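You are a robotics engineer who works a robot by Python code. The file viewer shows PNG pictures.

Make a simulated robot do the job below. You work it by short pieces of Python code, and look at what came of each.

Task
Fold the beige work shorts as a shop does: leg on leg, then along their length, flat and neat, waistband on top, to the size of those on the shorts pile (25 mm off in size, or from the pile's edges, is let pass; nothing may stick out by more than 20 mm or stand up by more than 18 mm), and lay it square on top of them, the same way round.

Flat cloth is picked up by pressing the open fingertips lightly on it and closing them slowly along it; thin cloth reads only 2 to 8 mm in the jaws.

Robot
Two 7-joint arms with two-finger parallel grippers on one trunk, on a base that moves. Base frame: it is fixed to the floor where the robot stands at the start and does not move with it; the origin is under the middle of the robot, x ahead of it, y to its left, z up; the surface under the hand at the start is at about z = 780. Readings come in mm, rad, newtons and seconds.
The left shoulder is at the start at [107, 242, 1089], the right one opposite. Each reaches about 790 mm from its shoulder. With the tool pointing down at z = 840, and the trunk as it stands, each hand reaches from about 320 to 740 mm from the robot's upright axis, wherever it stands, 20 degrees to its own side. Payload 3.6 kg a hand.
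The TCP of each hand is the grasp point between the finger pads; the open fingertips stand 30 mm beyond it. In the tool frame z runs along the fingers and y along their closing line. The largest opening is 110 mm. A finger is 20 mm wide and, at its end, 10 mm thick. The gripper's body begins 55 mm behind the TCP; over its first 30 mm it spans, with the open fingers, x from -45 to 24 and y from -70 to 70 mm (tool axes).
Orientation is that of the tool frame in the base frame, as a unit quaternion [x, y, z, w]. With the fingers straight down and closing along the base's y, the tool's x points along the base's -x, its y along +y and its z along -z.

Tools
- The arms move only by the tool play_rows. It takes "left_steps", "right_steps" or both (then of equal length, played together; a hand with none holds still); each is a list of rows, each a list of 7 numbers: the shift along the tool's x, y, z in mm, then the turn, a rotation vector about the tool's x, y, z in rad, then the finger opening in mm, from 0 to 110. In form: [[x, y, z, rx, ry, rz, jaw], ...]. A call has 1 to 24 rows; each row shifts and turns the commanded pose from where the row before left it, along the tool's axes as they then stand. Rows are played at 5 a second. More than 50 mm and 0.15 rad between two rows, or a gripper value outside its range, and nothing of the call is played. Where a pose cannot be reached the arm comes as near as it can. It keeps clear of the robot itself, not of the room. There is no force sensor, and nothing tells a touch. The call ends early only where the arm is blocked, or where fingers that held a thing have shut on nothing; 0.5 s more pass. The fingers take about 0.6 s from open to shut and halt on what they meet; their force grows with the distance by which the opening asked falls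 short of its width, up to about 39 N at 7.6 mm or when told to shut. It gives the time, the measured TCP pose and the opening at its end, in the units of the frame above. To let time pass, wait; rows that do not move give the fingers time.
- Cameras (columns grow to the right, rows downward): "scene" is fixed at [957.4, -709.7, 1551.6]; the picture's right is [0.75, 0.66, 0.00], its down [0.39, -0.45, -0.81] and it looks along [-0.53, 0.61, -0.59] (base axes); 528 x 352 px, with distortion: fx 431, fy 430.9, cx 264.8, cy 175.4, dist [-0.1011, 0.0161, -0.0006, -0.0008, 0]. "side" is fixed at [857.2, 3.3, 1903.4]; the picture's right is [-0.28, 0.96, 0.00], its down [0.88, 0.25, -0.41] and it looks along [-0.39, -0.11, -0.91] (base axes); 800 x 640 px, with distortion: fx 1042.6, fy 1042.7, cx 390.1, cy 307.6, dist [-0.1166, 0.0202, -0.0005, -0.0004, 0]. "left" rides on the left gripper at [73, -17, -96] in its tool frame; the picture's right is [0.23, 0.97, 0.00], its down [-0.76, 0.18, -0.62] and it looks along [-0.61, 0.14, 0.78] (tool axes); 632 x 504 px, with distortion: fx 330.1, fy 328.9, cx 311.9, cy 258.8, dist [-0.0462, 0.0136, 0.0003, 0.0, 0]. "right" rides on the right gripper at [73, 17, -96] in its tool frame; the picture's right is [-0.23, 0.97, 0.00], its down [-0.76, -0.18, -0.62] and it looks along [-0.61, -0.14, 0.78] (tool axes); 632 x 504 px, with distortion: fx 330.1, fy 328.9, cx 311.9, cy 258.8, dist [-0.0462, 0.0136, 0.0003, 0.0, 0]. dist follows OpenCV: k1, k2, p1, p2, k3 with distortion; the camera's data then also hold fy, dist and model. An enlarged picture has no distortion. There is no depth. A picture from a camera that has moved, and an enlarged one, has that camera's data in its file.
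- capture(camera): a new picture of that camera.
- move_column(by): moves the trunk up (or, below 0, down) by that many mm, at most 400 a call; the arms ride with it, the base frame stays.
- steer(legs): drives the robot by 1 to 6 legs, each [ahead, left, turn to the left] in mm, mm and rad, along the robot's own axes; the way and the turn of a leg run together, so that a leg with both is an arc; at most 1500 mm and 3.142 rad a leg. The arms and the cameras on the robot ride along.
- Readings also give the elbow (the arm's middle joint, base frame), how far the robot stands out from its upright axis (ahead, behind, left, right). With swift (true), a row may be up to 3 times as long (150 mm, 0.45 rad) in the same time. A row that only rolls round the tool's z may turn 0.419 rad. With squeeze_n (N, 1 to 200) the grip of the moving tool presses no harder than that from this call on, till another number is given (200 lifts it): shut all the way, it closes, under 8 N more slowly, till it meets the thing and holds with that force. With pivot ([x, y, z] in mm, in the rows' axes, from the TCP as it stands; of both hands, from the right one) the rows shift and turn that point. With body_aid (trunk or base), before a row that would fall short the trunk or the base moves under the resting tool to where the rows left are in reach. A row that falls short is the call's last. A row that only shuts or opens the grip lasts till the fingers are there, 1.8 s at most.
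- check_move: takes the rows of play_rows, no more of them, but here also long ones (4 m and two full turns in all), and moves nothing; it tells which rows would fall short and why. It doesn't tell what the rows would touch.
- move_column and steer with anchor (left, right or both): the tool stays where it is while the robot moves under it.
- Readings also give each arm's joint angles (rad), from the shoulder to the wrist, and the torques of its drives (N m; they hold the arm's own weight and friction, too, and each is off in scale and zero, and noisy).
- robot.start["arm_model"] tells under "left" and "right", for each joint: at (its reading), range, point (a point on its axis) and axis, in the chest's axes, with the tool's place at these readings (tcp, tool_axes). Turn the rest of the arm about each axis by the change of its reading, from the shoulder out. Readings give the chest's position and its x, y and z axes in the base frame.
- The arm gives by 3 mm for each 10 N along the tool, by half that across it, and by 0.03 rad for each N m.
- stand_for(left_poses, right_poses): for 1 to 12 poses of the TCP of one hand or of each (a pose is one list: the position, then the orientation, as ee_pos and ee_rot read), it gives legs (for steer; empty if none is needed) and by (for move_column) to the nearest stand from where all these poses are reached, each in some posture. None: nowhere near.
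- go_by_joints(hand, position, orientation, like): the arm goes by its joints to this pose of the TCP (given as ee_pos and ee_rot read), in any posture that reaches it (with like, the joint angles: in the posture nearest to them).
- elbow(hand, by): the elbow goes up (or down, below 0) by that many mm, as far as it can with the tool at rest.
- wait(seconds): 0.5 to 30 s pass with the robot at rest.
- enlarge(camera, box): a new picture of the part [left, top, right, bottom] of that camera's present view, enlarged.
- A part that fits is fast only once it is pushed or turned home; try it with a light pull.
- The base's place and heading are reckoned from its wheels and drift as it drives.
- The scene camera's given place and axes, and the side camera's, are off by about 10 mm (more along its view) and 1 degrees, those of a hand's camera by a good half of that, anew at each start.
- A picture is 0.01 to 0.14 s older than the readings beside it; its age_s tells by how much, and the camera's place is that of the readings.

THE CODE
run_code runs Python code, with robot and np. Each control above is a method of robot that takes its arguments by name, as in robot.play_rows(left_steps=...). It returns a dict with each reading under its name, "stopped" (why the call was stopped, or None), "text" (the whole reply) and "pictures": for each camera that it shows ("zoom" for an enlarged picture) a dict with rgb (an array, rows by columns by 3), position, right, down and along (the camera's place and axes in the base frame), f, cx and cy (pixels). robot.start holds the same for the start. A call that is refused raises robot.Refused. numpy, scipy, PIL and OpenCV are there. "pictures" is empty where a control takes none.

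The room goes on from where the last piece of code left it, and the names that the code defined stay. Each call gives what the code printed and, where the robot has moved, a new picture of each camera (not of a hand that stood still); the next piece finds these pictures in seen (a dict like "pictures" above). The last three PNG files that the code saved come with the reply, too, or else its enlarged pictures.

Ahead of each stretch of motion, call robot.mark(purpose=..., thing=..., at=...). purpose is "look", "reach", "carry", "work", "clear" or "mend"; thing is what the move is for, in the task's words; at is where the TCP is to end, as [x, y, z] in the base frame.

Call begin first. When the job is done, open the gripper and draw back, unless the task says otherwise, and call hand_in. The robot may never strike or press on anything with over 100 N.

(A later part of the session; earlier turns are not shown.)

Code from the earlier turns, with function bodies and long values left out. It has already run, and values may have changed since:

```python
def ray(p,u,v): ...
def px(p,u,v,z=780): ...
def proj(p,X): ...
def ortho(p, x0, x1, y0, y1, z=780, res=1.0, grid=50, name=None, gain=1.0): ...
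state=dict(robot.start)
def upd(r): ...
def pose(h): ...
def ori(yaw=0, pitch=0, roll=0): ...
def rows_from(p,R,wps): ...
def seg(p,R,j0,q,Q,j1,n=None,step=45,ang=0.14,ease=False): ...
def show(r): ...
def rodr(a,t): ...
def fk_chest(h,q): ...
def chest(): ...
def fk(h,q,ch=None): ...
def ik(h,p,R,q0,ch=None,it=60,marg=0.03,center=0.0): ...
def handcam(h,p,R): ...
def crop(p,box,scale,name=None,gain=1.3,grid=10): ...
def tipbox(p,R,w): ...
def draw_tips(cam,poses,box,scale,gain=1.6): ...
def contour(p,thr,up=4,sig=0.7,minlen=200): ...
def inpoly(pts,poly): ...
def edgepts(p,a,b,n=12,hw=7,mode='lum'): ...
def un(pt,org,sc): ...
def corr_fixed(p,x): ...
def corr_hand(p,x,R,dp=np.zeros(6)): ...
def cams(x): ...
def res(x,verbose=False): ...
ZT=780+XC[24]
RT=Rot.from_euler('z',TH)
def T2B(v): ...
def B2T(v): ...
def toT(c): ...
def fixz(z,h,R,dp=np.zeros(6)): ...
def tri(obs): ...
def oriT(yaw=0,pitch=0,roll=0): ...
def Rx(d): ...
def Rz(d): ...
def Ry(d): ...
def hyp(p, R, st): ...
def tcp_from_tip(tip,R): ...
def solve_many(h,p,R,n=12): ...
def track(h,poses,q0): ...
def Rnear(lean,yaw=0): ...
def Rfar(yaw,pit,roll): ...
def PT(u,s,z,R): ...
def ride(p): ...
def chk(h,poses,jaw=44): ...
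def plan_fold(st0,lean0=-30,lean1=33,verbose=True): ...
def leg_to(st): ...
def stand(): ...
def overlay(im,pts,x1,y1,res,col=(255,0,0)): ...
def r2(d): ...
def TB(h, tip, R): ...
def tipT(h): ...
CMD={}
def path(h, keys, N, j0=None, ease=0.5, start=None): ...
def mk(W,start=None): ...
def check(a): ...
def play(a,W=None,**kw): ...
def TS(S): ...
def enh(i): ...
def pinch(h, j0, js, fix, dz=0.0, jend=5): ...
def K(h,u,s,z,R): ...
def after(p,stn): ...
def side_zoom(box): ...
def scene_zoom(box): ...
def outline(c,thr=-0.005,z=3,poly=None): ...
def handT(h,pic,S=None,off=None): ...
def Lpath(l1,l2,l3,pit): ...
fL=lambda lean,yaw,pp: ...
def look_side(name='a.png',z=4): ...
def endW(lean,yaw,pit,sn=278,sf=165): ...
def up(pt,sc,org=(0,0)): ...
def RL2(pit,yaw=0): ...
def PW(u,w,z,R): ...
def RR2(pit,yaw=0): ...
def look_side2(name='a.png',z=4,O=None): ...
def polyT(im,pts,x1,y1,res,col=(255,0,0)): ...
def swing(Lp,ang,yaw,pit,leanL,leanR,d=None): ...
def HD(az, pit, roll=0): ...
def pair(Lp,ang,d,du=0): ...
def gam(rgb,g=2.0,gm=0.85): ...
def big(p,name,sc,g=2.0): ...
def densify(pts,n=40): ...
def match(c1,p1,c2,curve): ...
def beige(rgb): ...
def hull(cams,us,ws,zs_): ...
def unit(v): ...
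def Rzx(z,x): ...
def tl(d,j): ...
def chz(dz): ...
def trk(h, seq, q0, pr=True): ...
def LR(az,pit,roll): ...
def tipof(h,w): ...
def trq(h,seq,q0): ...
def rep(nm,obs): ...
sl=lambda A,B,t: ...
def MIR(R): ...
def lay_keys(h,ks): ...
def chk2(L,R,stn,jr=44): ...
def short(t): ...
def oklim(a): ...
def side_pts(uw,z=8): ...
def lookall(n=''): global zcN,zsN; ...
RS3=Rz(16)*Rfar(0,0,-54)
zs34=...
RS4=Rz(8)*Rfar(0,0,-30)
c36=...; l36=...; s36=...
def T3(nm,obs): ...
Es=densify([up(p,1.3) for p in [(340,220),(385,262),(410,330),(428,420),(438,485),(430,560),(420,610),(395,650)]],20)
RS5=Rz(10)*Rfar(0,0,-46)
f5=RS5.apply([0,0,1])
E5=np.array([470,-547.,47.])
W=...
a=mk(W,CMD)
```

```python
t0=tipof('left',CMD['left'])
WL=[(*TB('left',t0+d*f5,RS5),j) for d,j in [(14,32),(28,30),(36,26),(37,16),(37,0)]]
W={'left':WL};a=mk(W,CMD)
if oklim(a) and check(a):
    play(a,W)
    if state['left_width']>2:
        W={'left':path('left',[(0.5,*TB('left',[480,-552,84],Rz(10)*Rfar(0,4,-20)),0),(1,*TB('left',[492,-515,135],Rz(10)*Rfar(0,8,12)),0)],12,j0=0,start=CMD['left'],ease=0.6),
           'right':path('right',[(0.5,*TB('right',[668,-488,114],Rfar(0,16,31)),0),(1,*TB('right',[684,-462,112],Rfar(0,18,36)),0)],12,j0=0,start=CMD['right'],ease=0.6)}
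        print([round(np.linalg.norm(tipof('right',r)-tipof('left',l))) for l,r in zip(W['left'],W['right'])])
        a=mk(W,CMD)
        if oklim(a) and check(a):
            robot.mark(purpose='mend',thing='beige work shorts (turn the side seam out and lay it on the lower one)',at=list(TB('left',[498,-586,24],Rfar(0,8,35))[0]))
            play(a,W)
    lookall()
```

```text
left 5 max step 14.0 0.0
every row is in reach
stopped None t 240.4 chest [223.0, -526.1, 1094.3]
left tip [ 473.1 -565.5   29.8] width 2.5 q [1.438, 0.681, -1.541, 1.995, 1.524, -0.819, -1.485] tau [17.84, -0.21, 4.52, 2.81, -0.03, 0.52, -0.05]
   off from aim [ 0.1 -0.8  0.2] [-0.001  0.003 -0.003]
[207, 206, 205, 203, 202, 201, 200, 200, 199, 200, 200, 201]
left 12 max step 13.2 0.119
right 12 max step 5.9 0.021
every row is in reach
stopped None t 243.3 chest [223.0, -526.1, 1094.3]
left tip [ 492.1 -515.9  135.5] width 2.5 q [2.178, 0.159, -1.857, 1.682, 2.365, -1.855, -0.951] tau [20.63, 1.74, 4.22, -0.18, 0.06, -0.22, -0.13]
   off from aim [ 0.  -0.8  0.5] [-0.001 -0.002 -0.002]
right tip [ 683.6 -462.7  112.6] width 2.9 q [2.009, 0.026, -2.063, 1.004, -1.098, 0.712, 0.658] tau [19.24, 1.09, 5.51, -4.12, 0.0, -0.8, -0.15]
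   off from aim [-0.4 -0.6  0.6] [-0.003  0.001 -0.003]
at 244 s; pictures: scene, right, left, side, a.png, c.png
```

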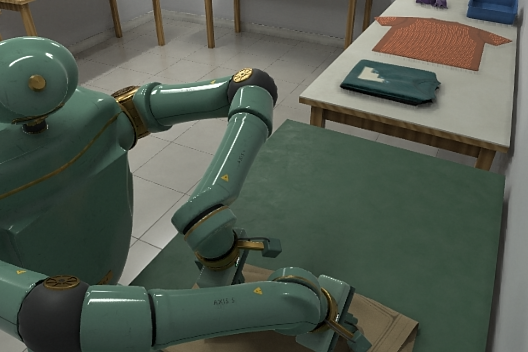

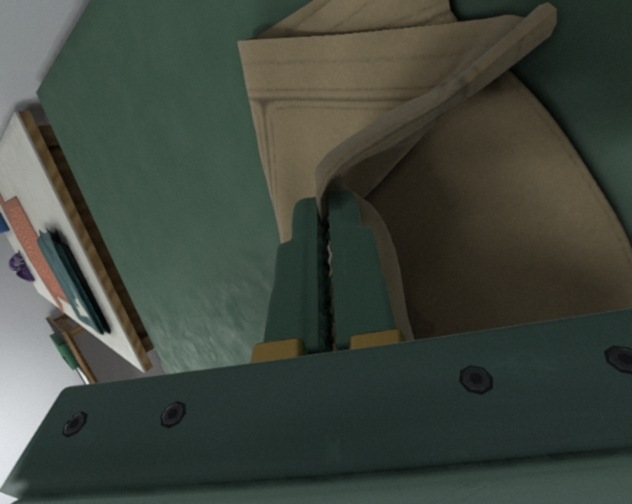

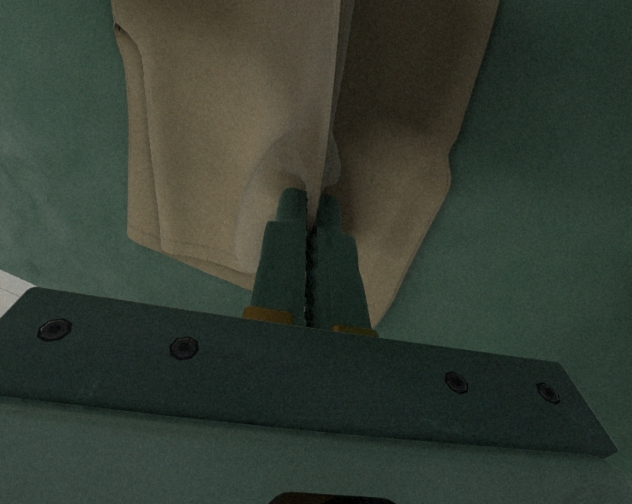

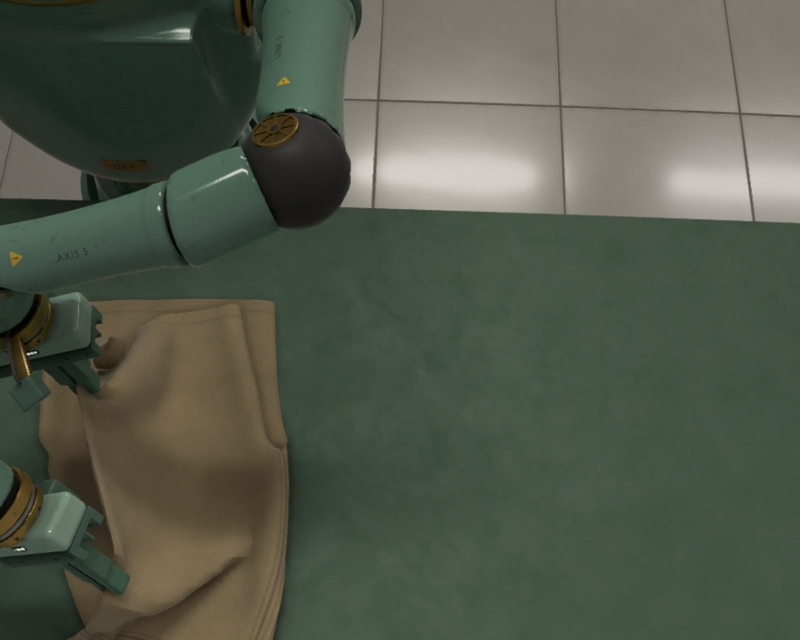

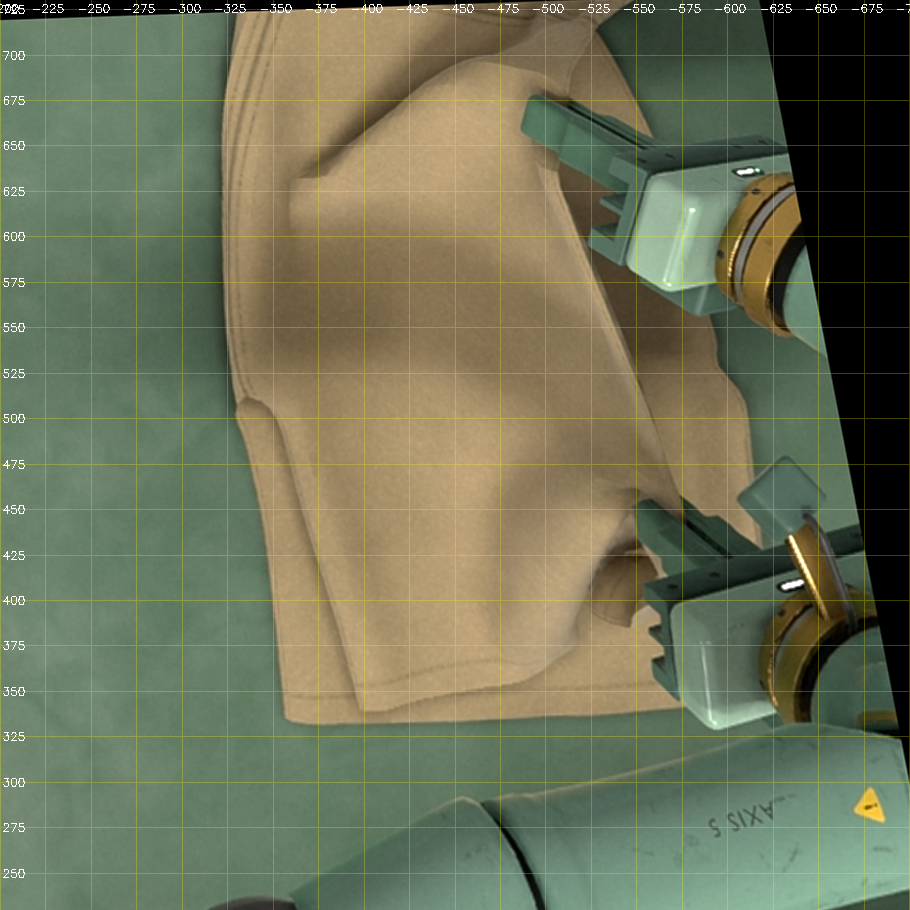

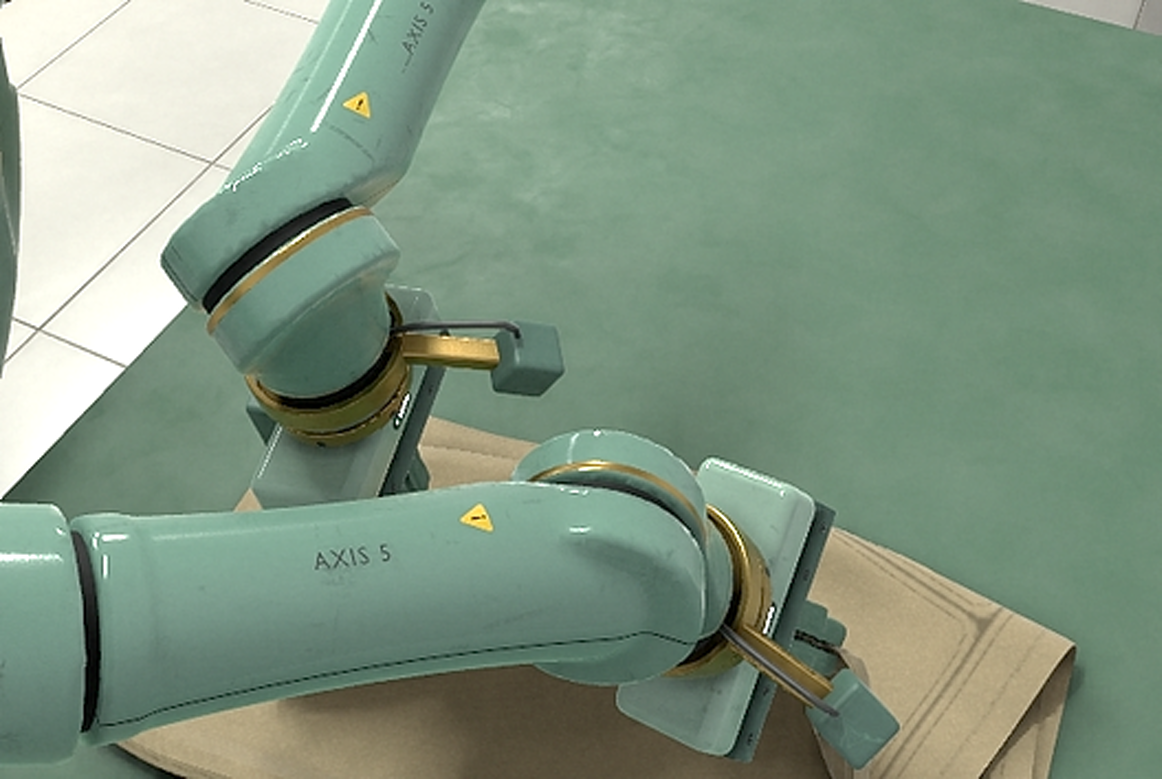

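```python
s38=side_zoom([60,290,220,420]);big(s38,'a.png',1.3,1.9)
r38=handT('right',robot.enlarge(camera='right',box=[220,0,600,260])['pictures']['zoom']);big(r38,'b.png',1.7,2.2)
c38=scene_zoom([330,290,440,352]);big(c38,'c.png',2.0,1.6)
```

```text
at 244 s; pictures: a.png, b.png, c.png
```

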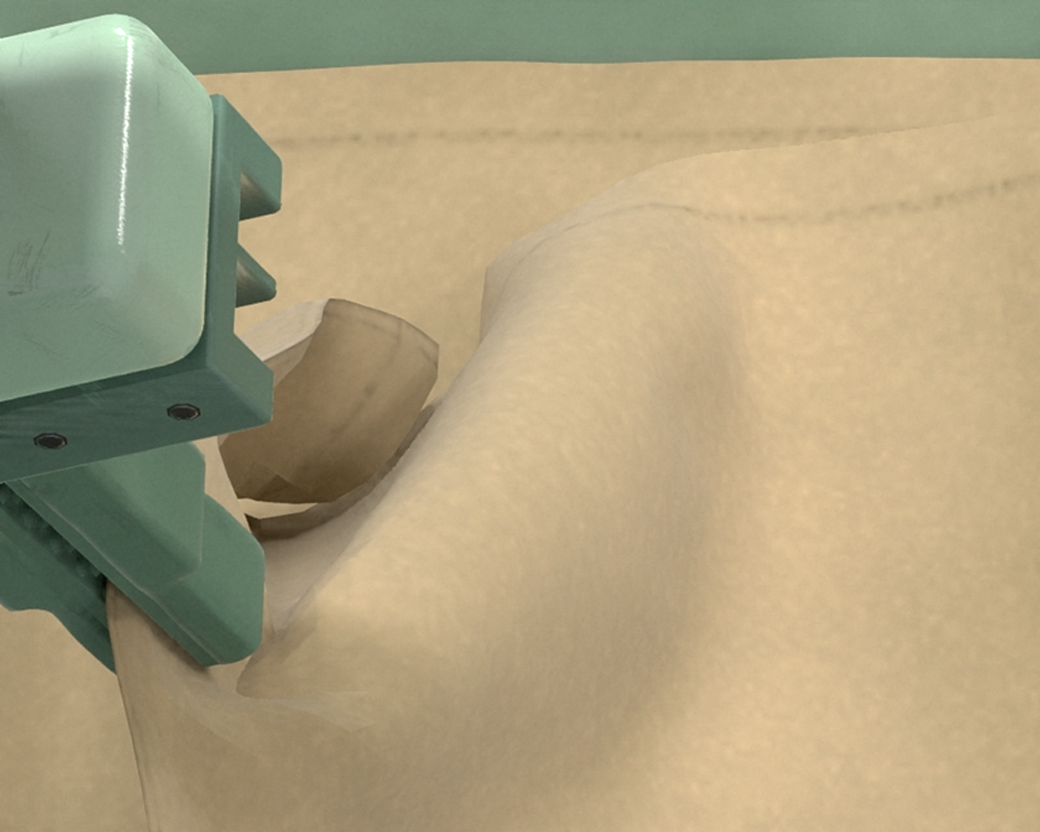

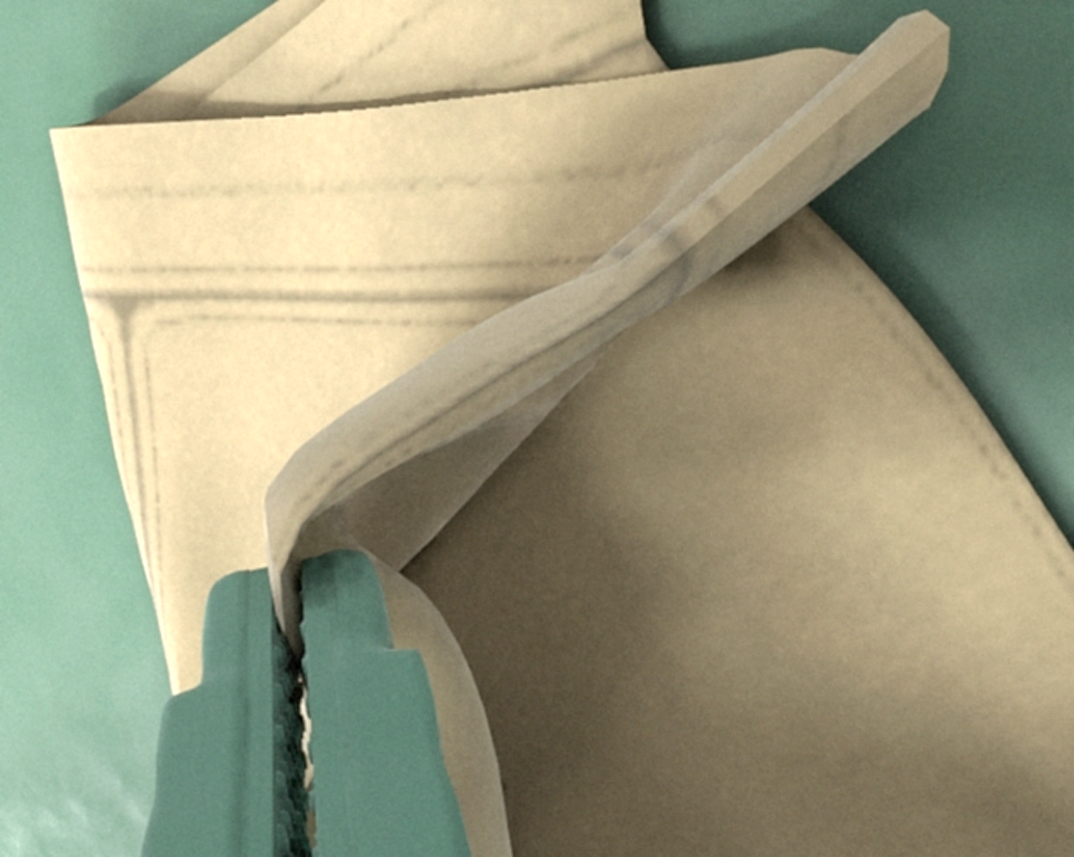

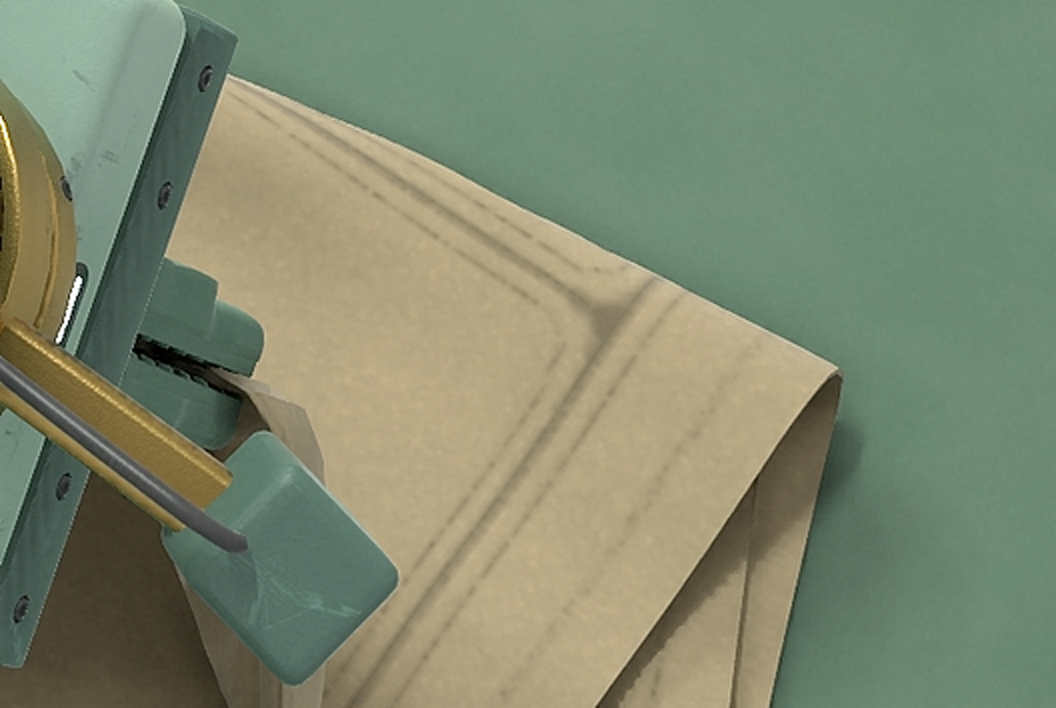

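```python
RRe=Rfar(0,18,40);fR=RRe.apply([0,0,1]);tR=np.array([668,-502,40.])
WL=path('left',[(1,*TB('left',[482,-556,78],Rz(10)*Rfar(0,8,24)),0)],6,j0=0,start=CMD['left'],ease=0.6)
WR=path('right',[(1,*TB('right',tR,RRe),0)],6,j0=0,start=CMD['right'],ease=0.6)
WR+=[(*TB('right',tR-2*fR,RRe),16),(*TB('right',tR-12*fR,RRe),26),(*TB('right',tR-30*fR+[2,0,0],RRe),30),(*TB('right',tR-48*fR+[12,0,0],Rfar(0,21,38)),34),(*TB('right',tR-58*fR+[30,3,4],Rfar(0,25,35)),36),(*TB('right',tR-60*fR+[44,6,8],Rfar(0,28,33)),36)]
WL+=[WL[-1]]*6
W={'left':WL,'right':WR};a=mk(W,CMD)
if oklim(a) and check(a):
    robot.mark(purpose='mend',thing='beige work shorts (move the right grip to the waist corner)',at=list(WR[-1][0]))
    play(a,W);lookall()
    r39=handT('right',robot.capture(camera='right')['pictures']['right']);big(r39,'b.png',1.7,2.0)
```

```text
left 12 max step 16.4 0.045
right 12 max step 18.6 0.087
every row is in reach
stopped None t 246.6 chest [223.2, -526.0, 1093.3]
left tip [ 481.8 -556.6   78.6] width 2.5 q [2.107, -0.155, -2.005, 1.419, 2.459, -1.932, -0.916] tau [19.67, 3.2, 3.7, -0.66, -0.18, -0.28, -0.03]
   off from aim [-0.1 -0.6  0.7] [-0.001  0.002  0.004]
right tip [ 694. -534.   93.] width 34.4 q [2.168, 0.122, -2.358, 1.304, -1.194, 0.332, 1.063] tau [18.38, 0.85, 5.16, -3.66, 0.06, -0.55, -0.11]
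   off from aim [ 0.5 -1.3  1.3] [-0.    -0.002 -0.   ]
at 247 s; pictures: scene, right, left, side, a.png, c.png, b.png
```

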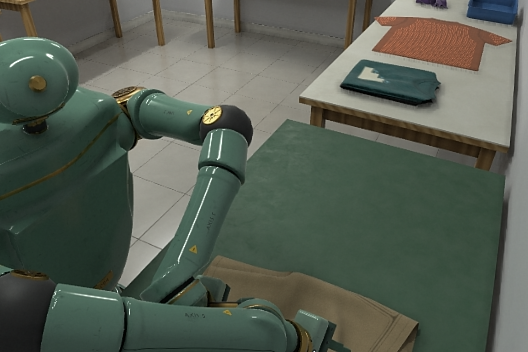

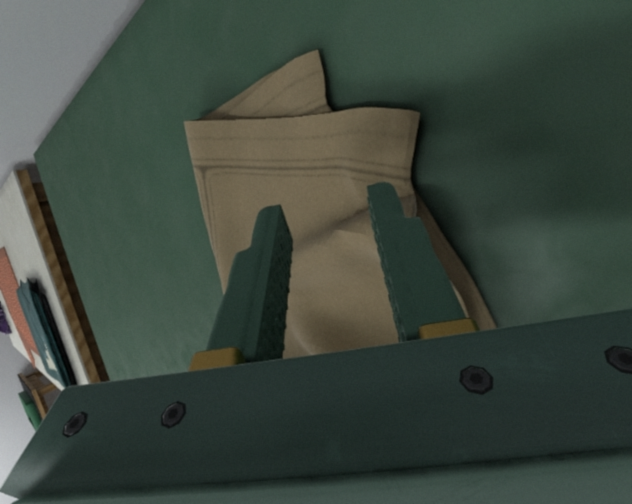

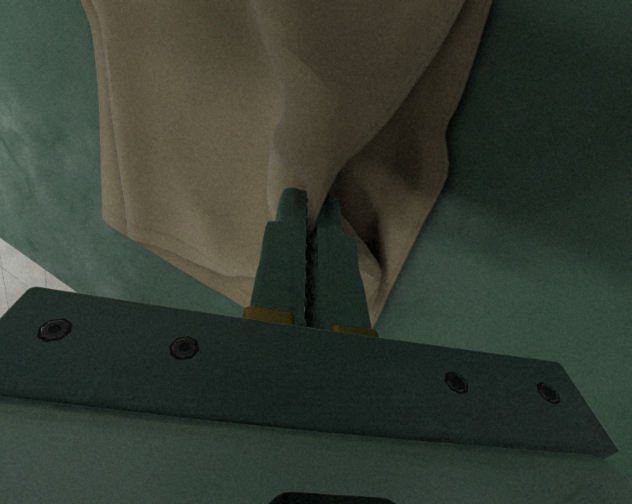

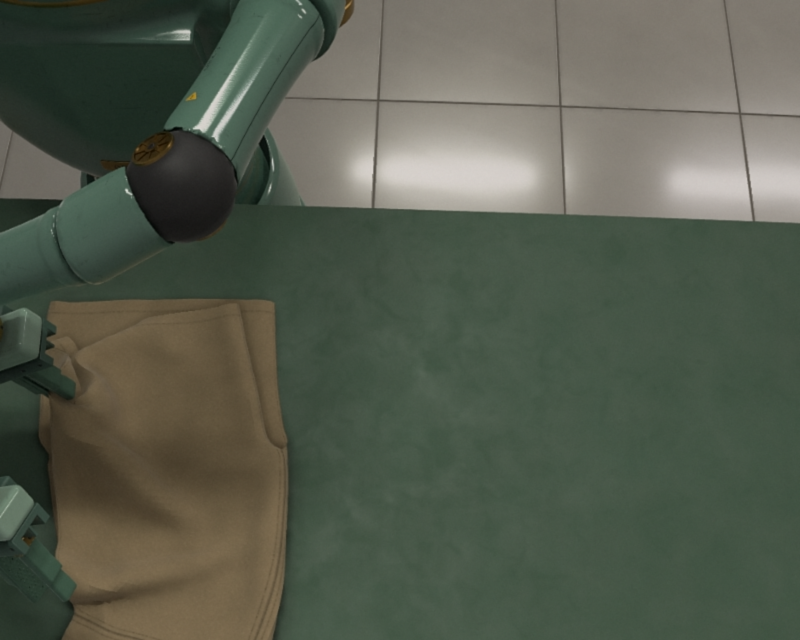

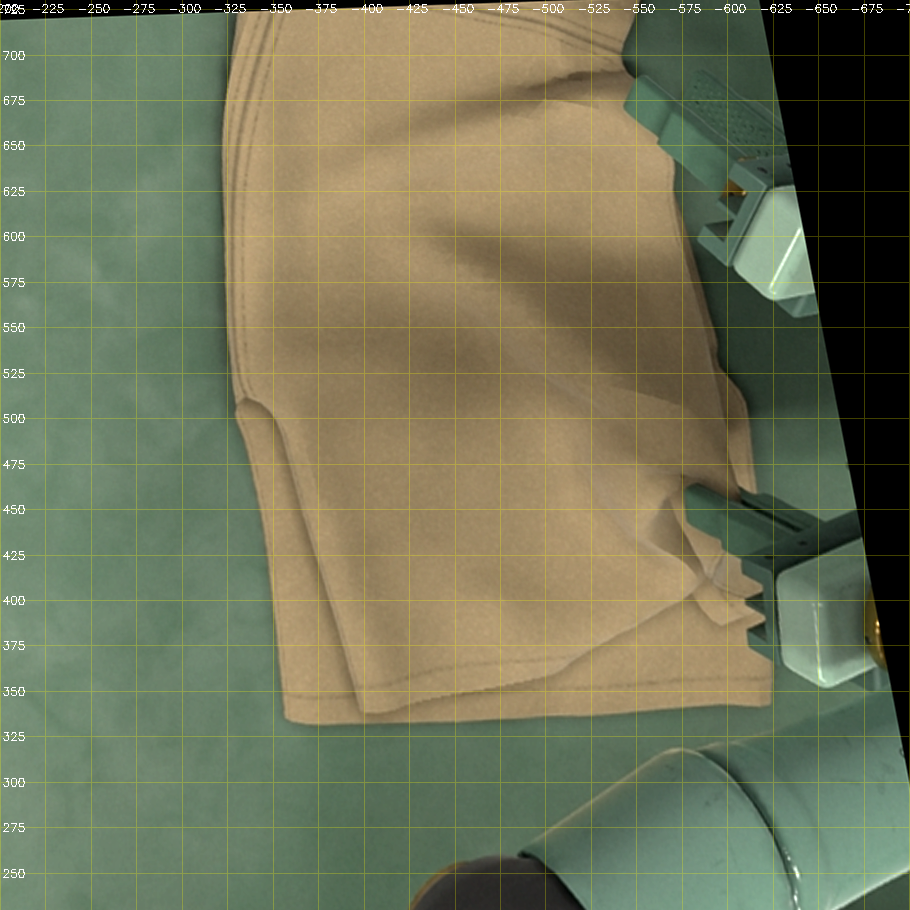

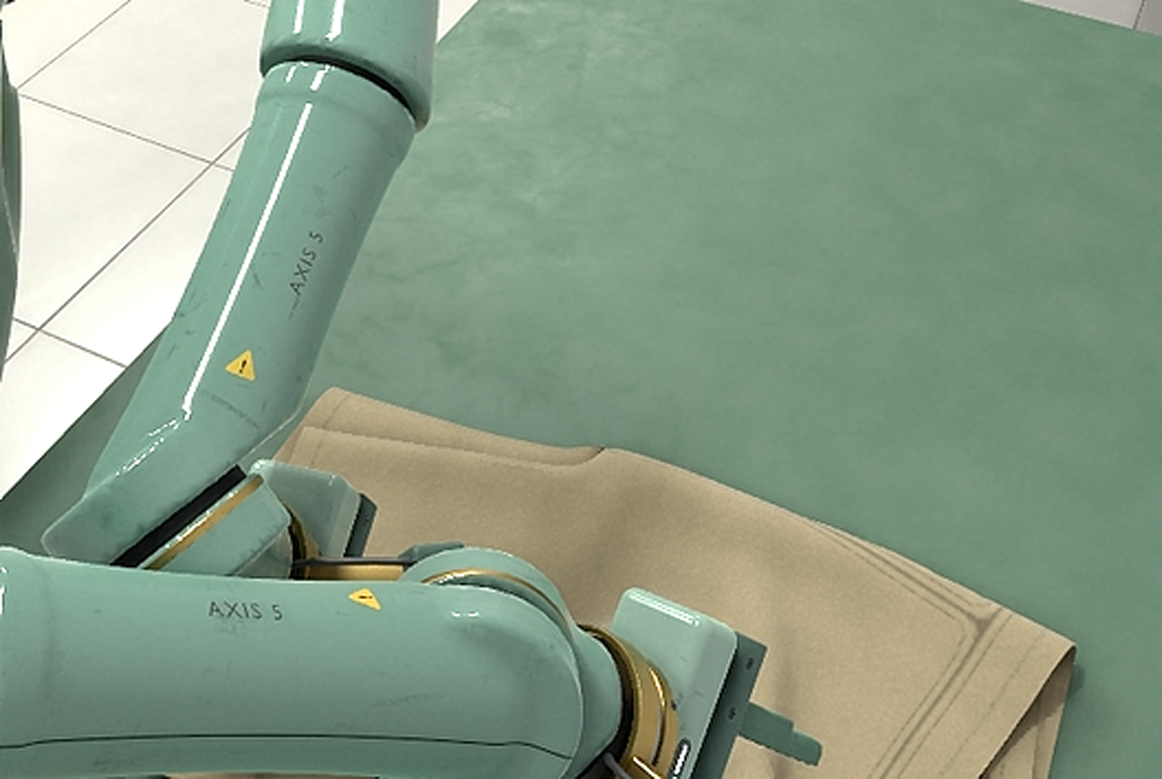

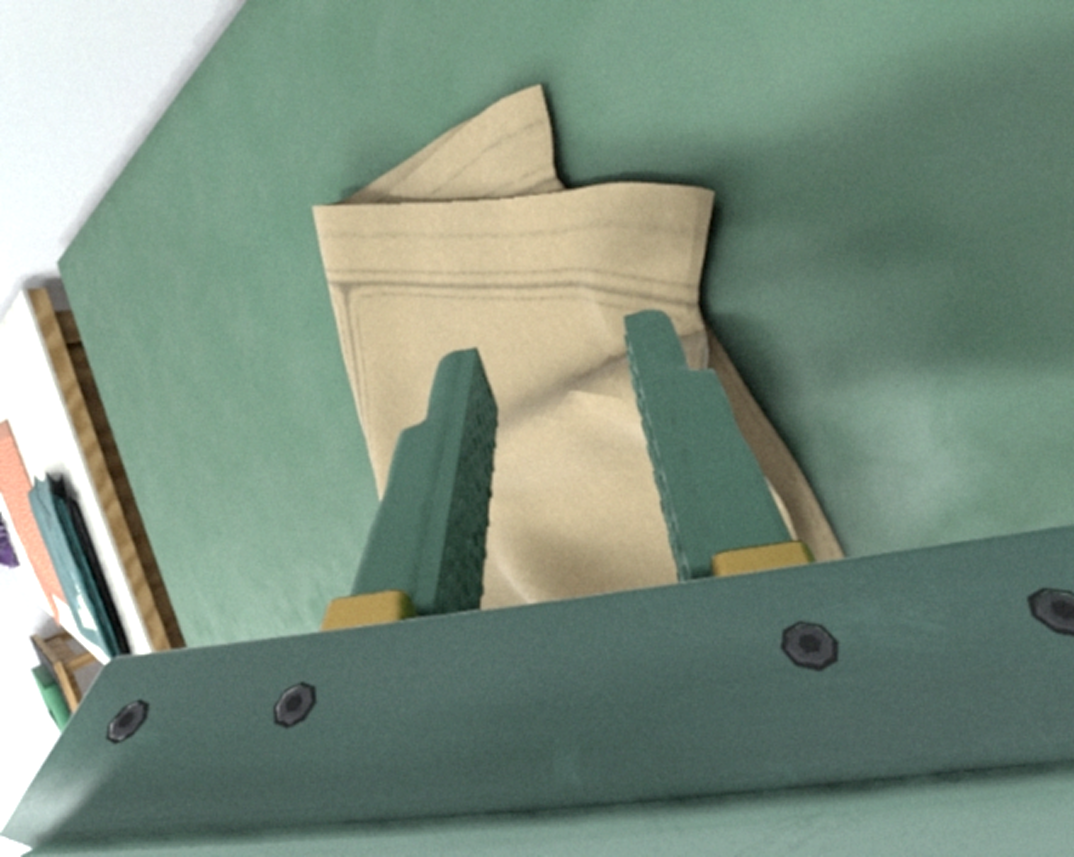

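```python
s40=side_zoom([20,530,160,640]);big(s40,'a.png',1.3,1.9)
r40=handT('right',robot.enlarge(camera='right',box=[290,70,510,330])['pictures']['zoom']);big(r40,'b.png',1.7,2.2)
for nm,p,zz in [('A corner',(714,192),8),('A seam end',(700,303),8),('B corner',(541,85),10),('B seam end',(563,187),8),('fold top',(313,207),20)]:
    print(nm,px(r39,*up(p,1.7),ZT+zz)[:2].round())
```

```text
A corner [ 738. -548.]
A seam end [ 703. -537.]
B corner [ 797. -489.]
B seam end [ 759. -489.]
fold top [ 800. -332.]
at 247 s; pictures: a.png, b.png
```

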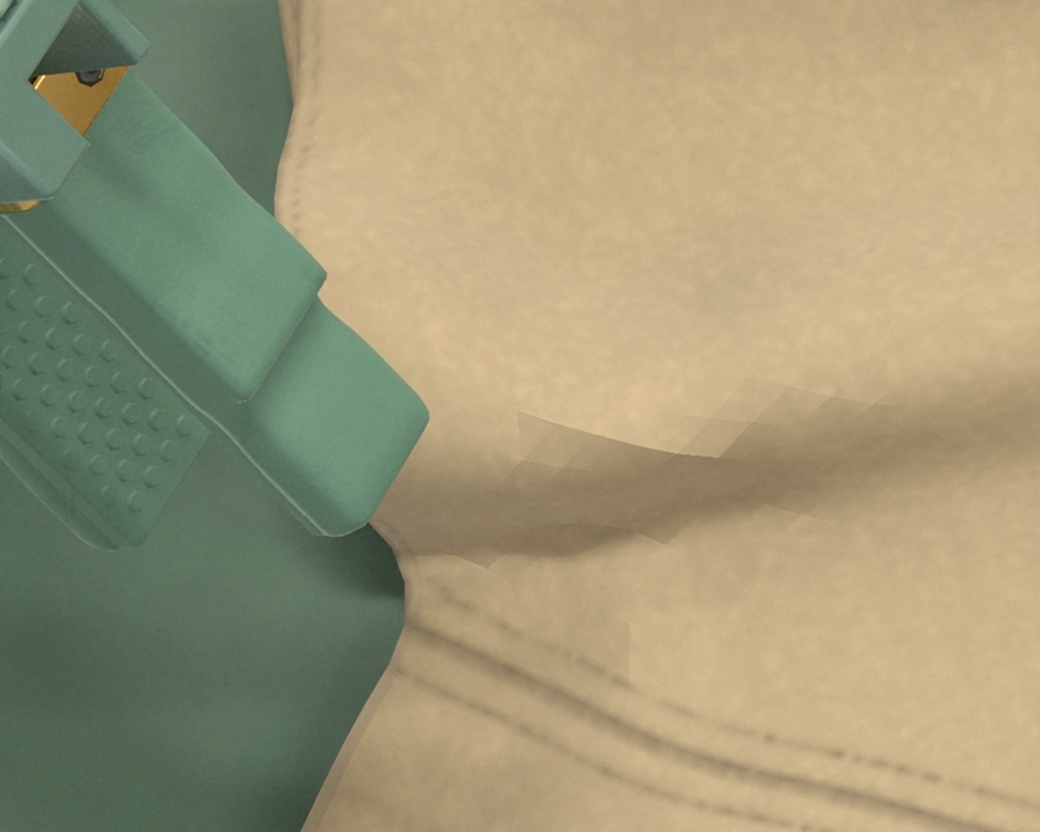

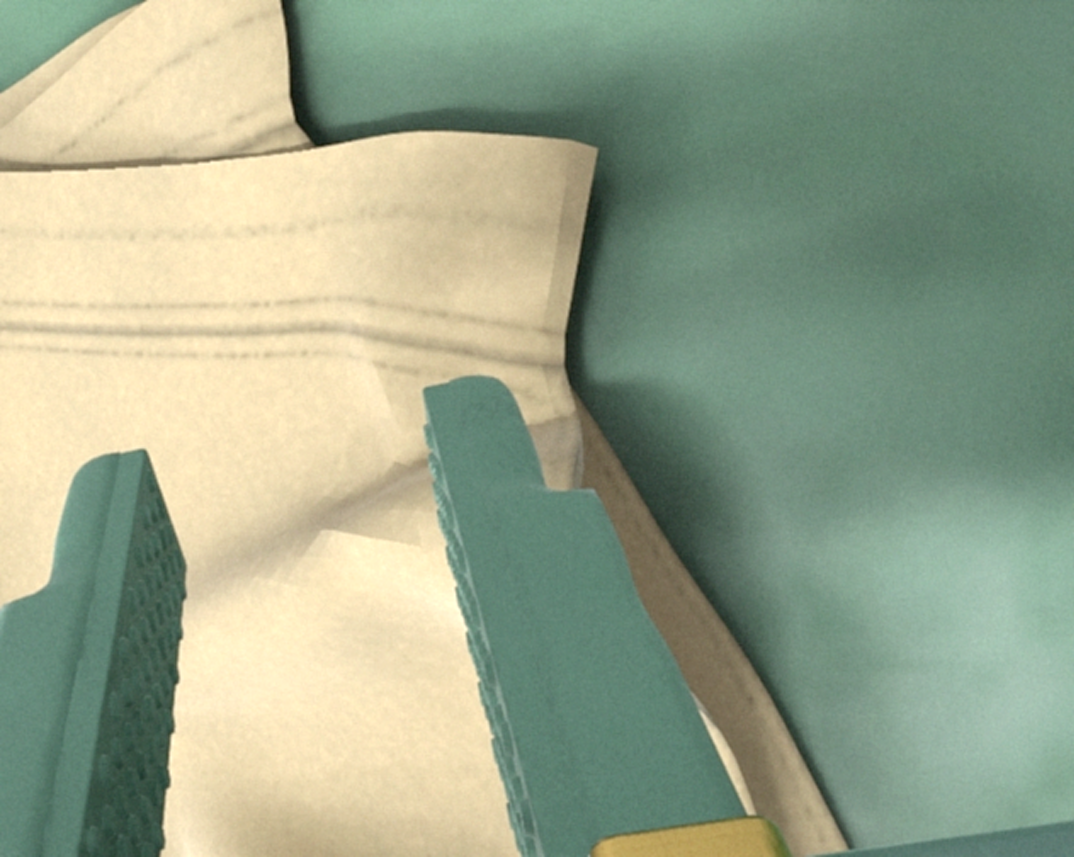

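```python
print(r40['position']-[0,0,ZT])
Es=densify([up(p,1.3) for p in [(296,100),(275,200),(285,240),(325,295),(350,430),(372,522),(403,575),(405,620),(390,662),(302,830)]],20)
for p in [(572,300),(565,365),(580,420),(582,480),(697,700),(730,760)]:
    e,X,q=match(r40,up(p,1.7),s40,Es);X=X-[0,0,ZT];print('edge',X.round(),round(e,1),(q*1.3).round())
T3('facet',[(r40,up((322,530),1.7)),(s40,up((718,457),1.3))])
T3('valley',[(r40,up((395,463),1.7)),(s40,up((670,543),1.3))])
T3('seam end',[(r40,up((565,366),1.7)),(s40,up((405,622),1.3))])
for p in [(610,440),(700,600),(780,720)]: print('B edge',px(r40,*up(p,1.7),ZT+2)[:2].round())
```

```text
[ 700.33  -619.373  203.453]
edge [ 713. -542.   15.] 0.4 [368. 704.]
edge [ 703. -539.   15.] 0.3 [402. 628.]
edge [ 693. -542.   18.] 0.3 [390. 554.]
edge [ 683. -544.   28.] 1.0 [361. 476.]
edge [ 646. -561.   35.] 0.3 [275. 202.]
edge [ 633. -563.   29.] 0.9 [291. 125.]
facet [ 680. -492.   33.] [2.1, 4.2]
valley [ 690. -501.   17.] [1.5, 3.2]
seam end [ 702. -539.   15.] [1.2, 2.3]
B edge [ 687. -540.]
B edge [ 655. -552.]
B edge [ 631. -564.]
at 247 s; pictures: none, as the robot has not moved
```

```python
RW=Rz(-20)*Rfar(0,0,55);R0_=RT.inv()*CMD['right'][1];print(np.degrees((R0_.inv()*RW).magnitude()))
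WR=path('right',[(0.5,*TB('right',[662,-570,72],sl(R0_,RW,0.6)),32),(0.8,*TB('right',[646,-578,48],sl(R0_,RW,0.95)),30),(1,*TB('right',[650,-566,37],RW),28)],7,j0=35,start=CMD['right'],ease=0.4)
WR+=[(*TB('right',p,RW),j) for p,j in [([655,-552,29],24),([660,-538,24],18),([667,-526,21.5],14),([678,-517,20.5],12),([691,-511,20.5],12),([704,-506,20.5],12)]]
W={'right':WR};a=mk(W,CMD)
if oklim(a) and check(a):
    play(a,W)
    r41=handT('right',robot.enlarge(camera='right',box=[200,60,460,320])['pictures']['zoom']);big(r41,'b.png',1.6,2.2)
    s41=side_zoom([20,520,180,640]);big(s41,'a.png',1.3,1.9)
```

```text
29.43931655582034
right 13 max step 21.4 0.121
every row is in reach
stopped None t 250.2 chest [223.4, -526.2, 1093.3]
right tip [ 704.9 -506.9   21.1] width 11.3 q [1.59, 0.178, -1.719, 0.827, -0.906, 0.674, 0.272] tau [19.17, -1.1, 5.41, -0.51, 0.4, -0.31, -0.09]
   off from aim [ 0.9 -0.9  0.6] [-0.    -0.001 -0.001]
at 250 s; pictures: scene, right, side, b.png, a.png
```

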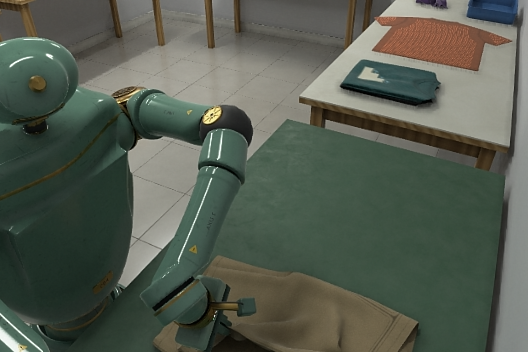

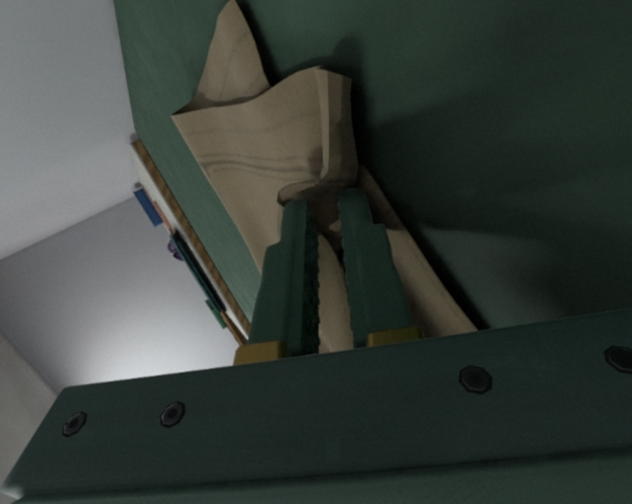

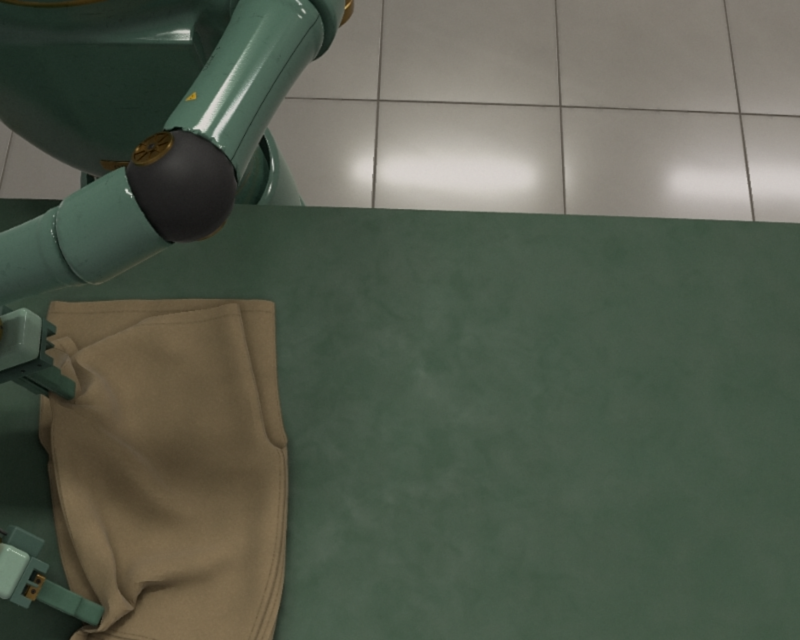

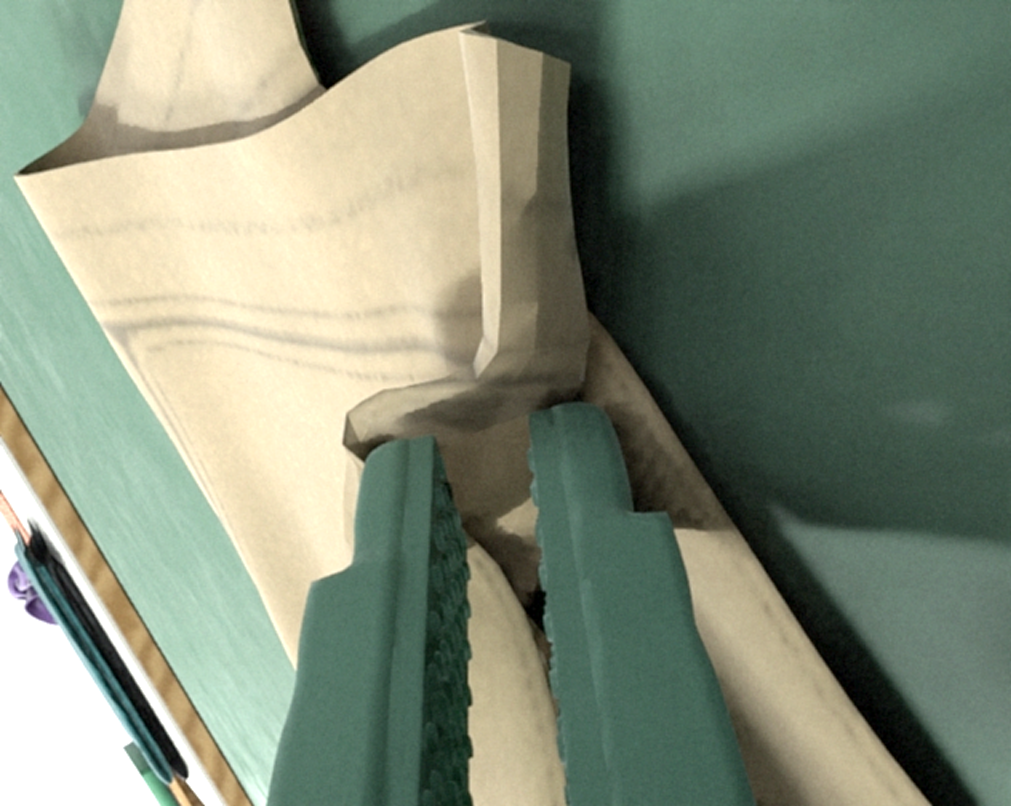

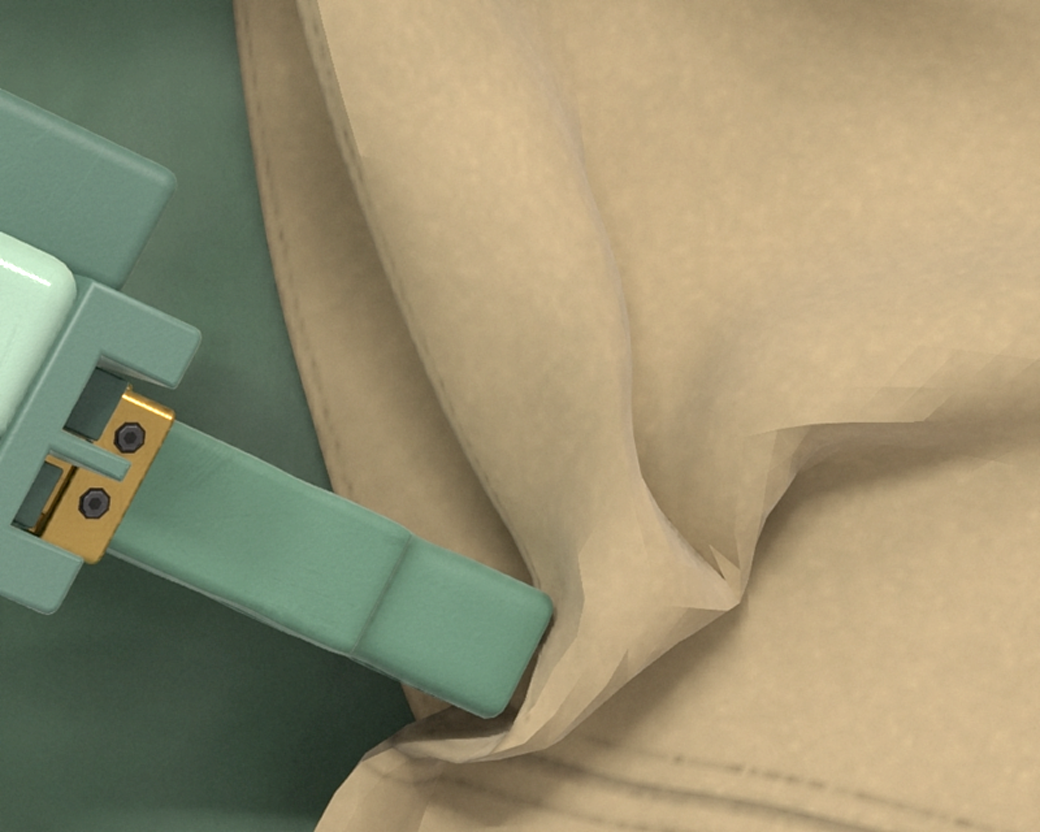

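```python
WR=[(*TB('right',p,R),j) for p,R,j in [([696,-522,24],RW,14),([688,-544,36],RW,22),([684,-566,54],Rz(-20)*Rfar(0,0,50),30),([686,-578,72],Rz(-20)*Rfar(0,3,45),36)]]
W={'right':WR};a=mk(W,CMD)
if oklim(a) and check(a):
    robot.mark(purpose='mend',thing='beige work shorts (back off the bunched edge)',at=list(WR[-1][0]))
    play(a,W)
    r42=handT('right',robot.enlarge(camera='right',box=[120,20,460,320])['pictures']['zoom']);big(r42,'b.png',1.7,2.2)
    s42=side_zoom([20,500,200,640]);big(s42,'a.png',1.3,1.9)
    c42=scene_zoom([280,290,430,352]);big(c42,'c.png',2.0,1.6)
```

```text
right 4 max step 28.9 0.102
every row is in reach
stopped None t 252.0 chest [223.5, -526.3, 1093.3]
right tip [ 686.4 -578.6   72.5] width 36.4 q [1.881, 0.387, -1.962, 1.199, -1.033, 0.656, 0.637] tau [19.91, 0.18, 6.16, -1.76, 0.12, -0.51, -0.05]
   off from aim [ 0.5 -0.6  0.5] [0.    0.002 0.003]
at 252 s; pictures: scene, right, side, b.png, a.png, c.png
```

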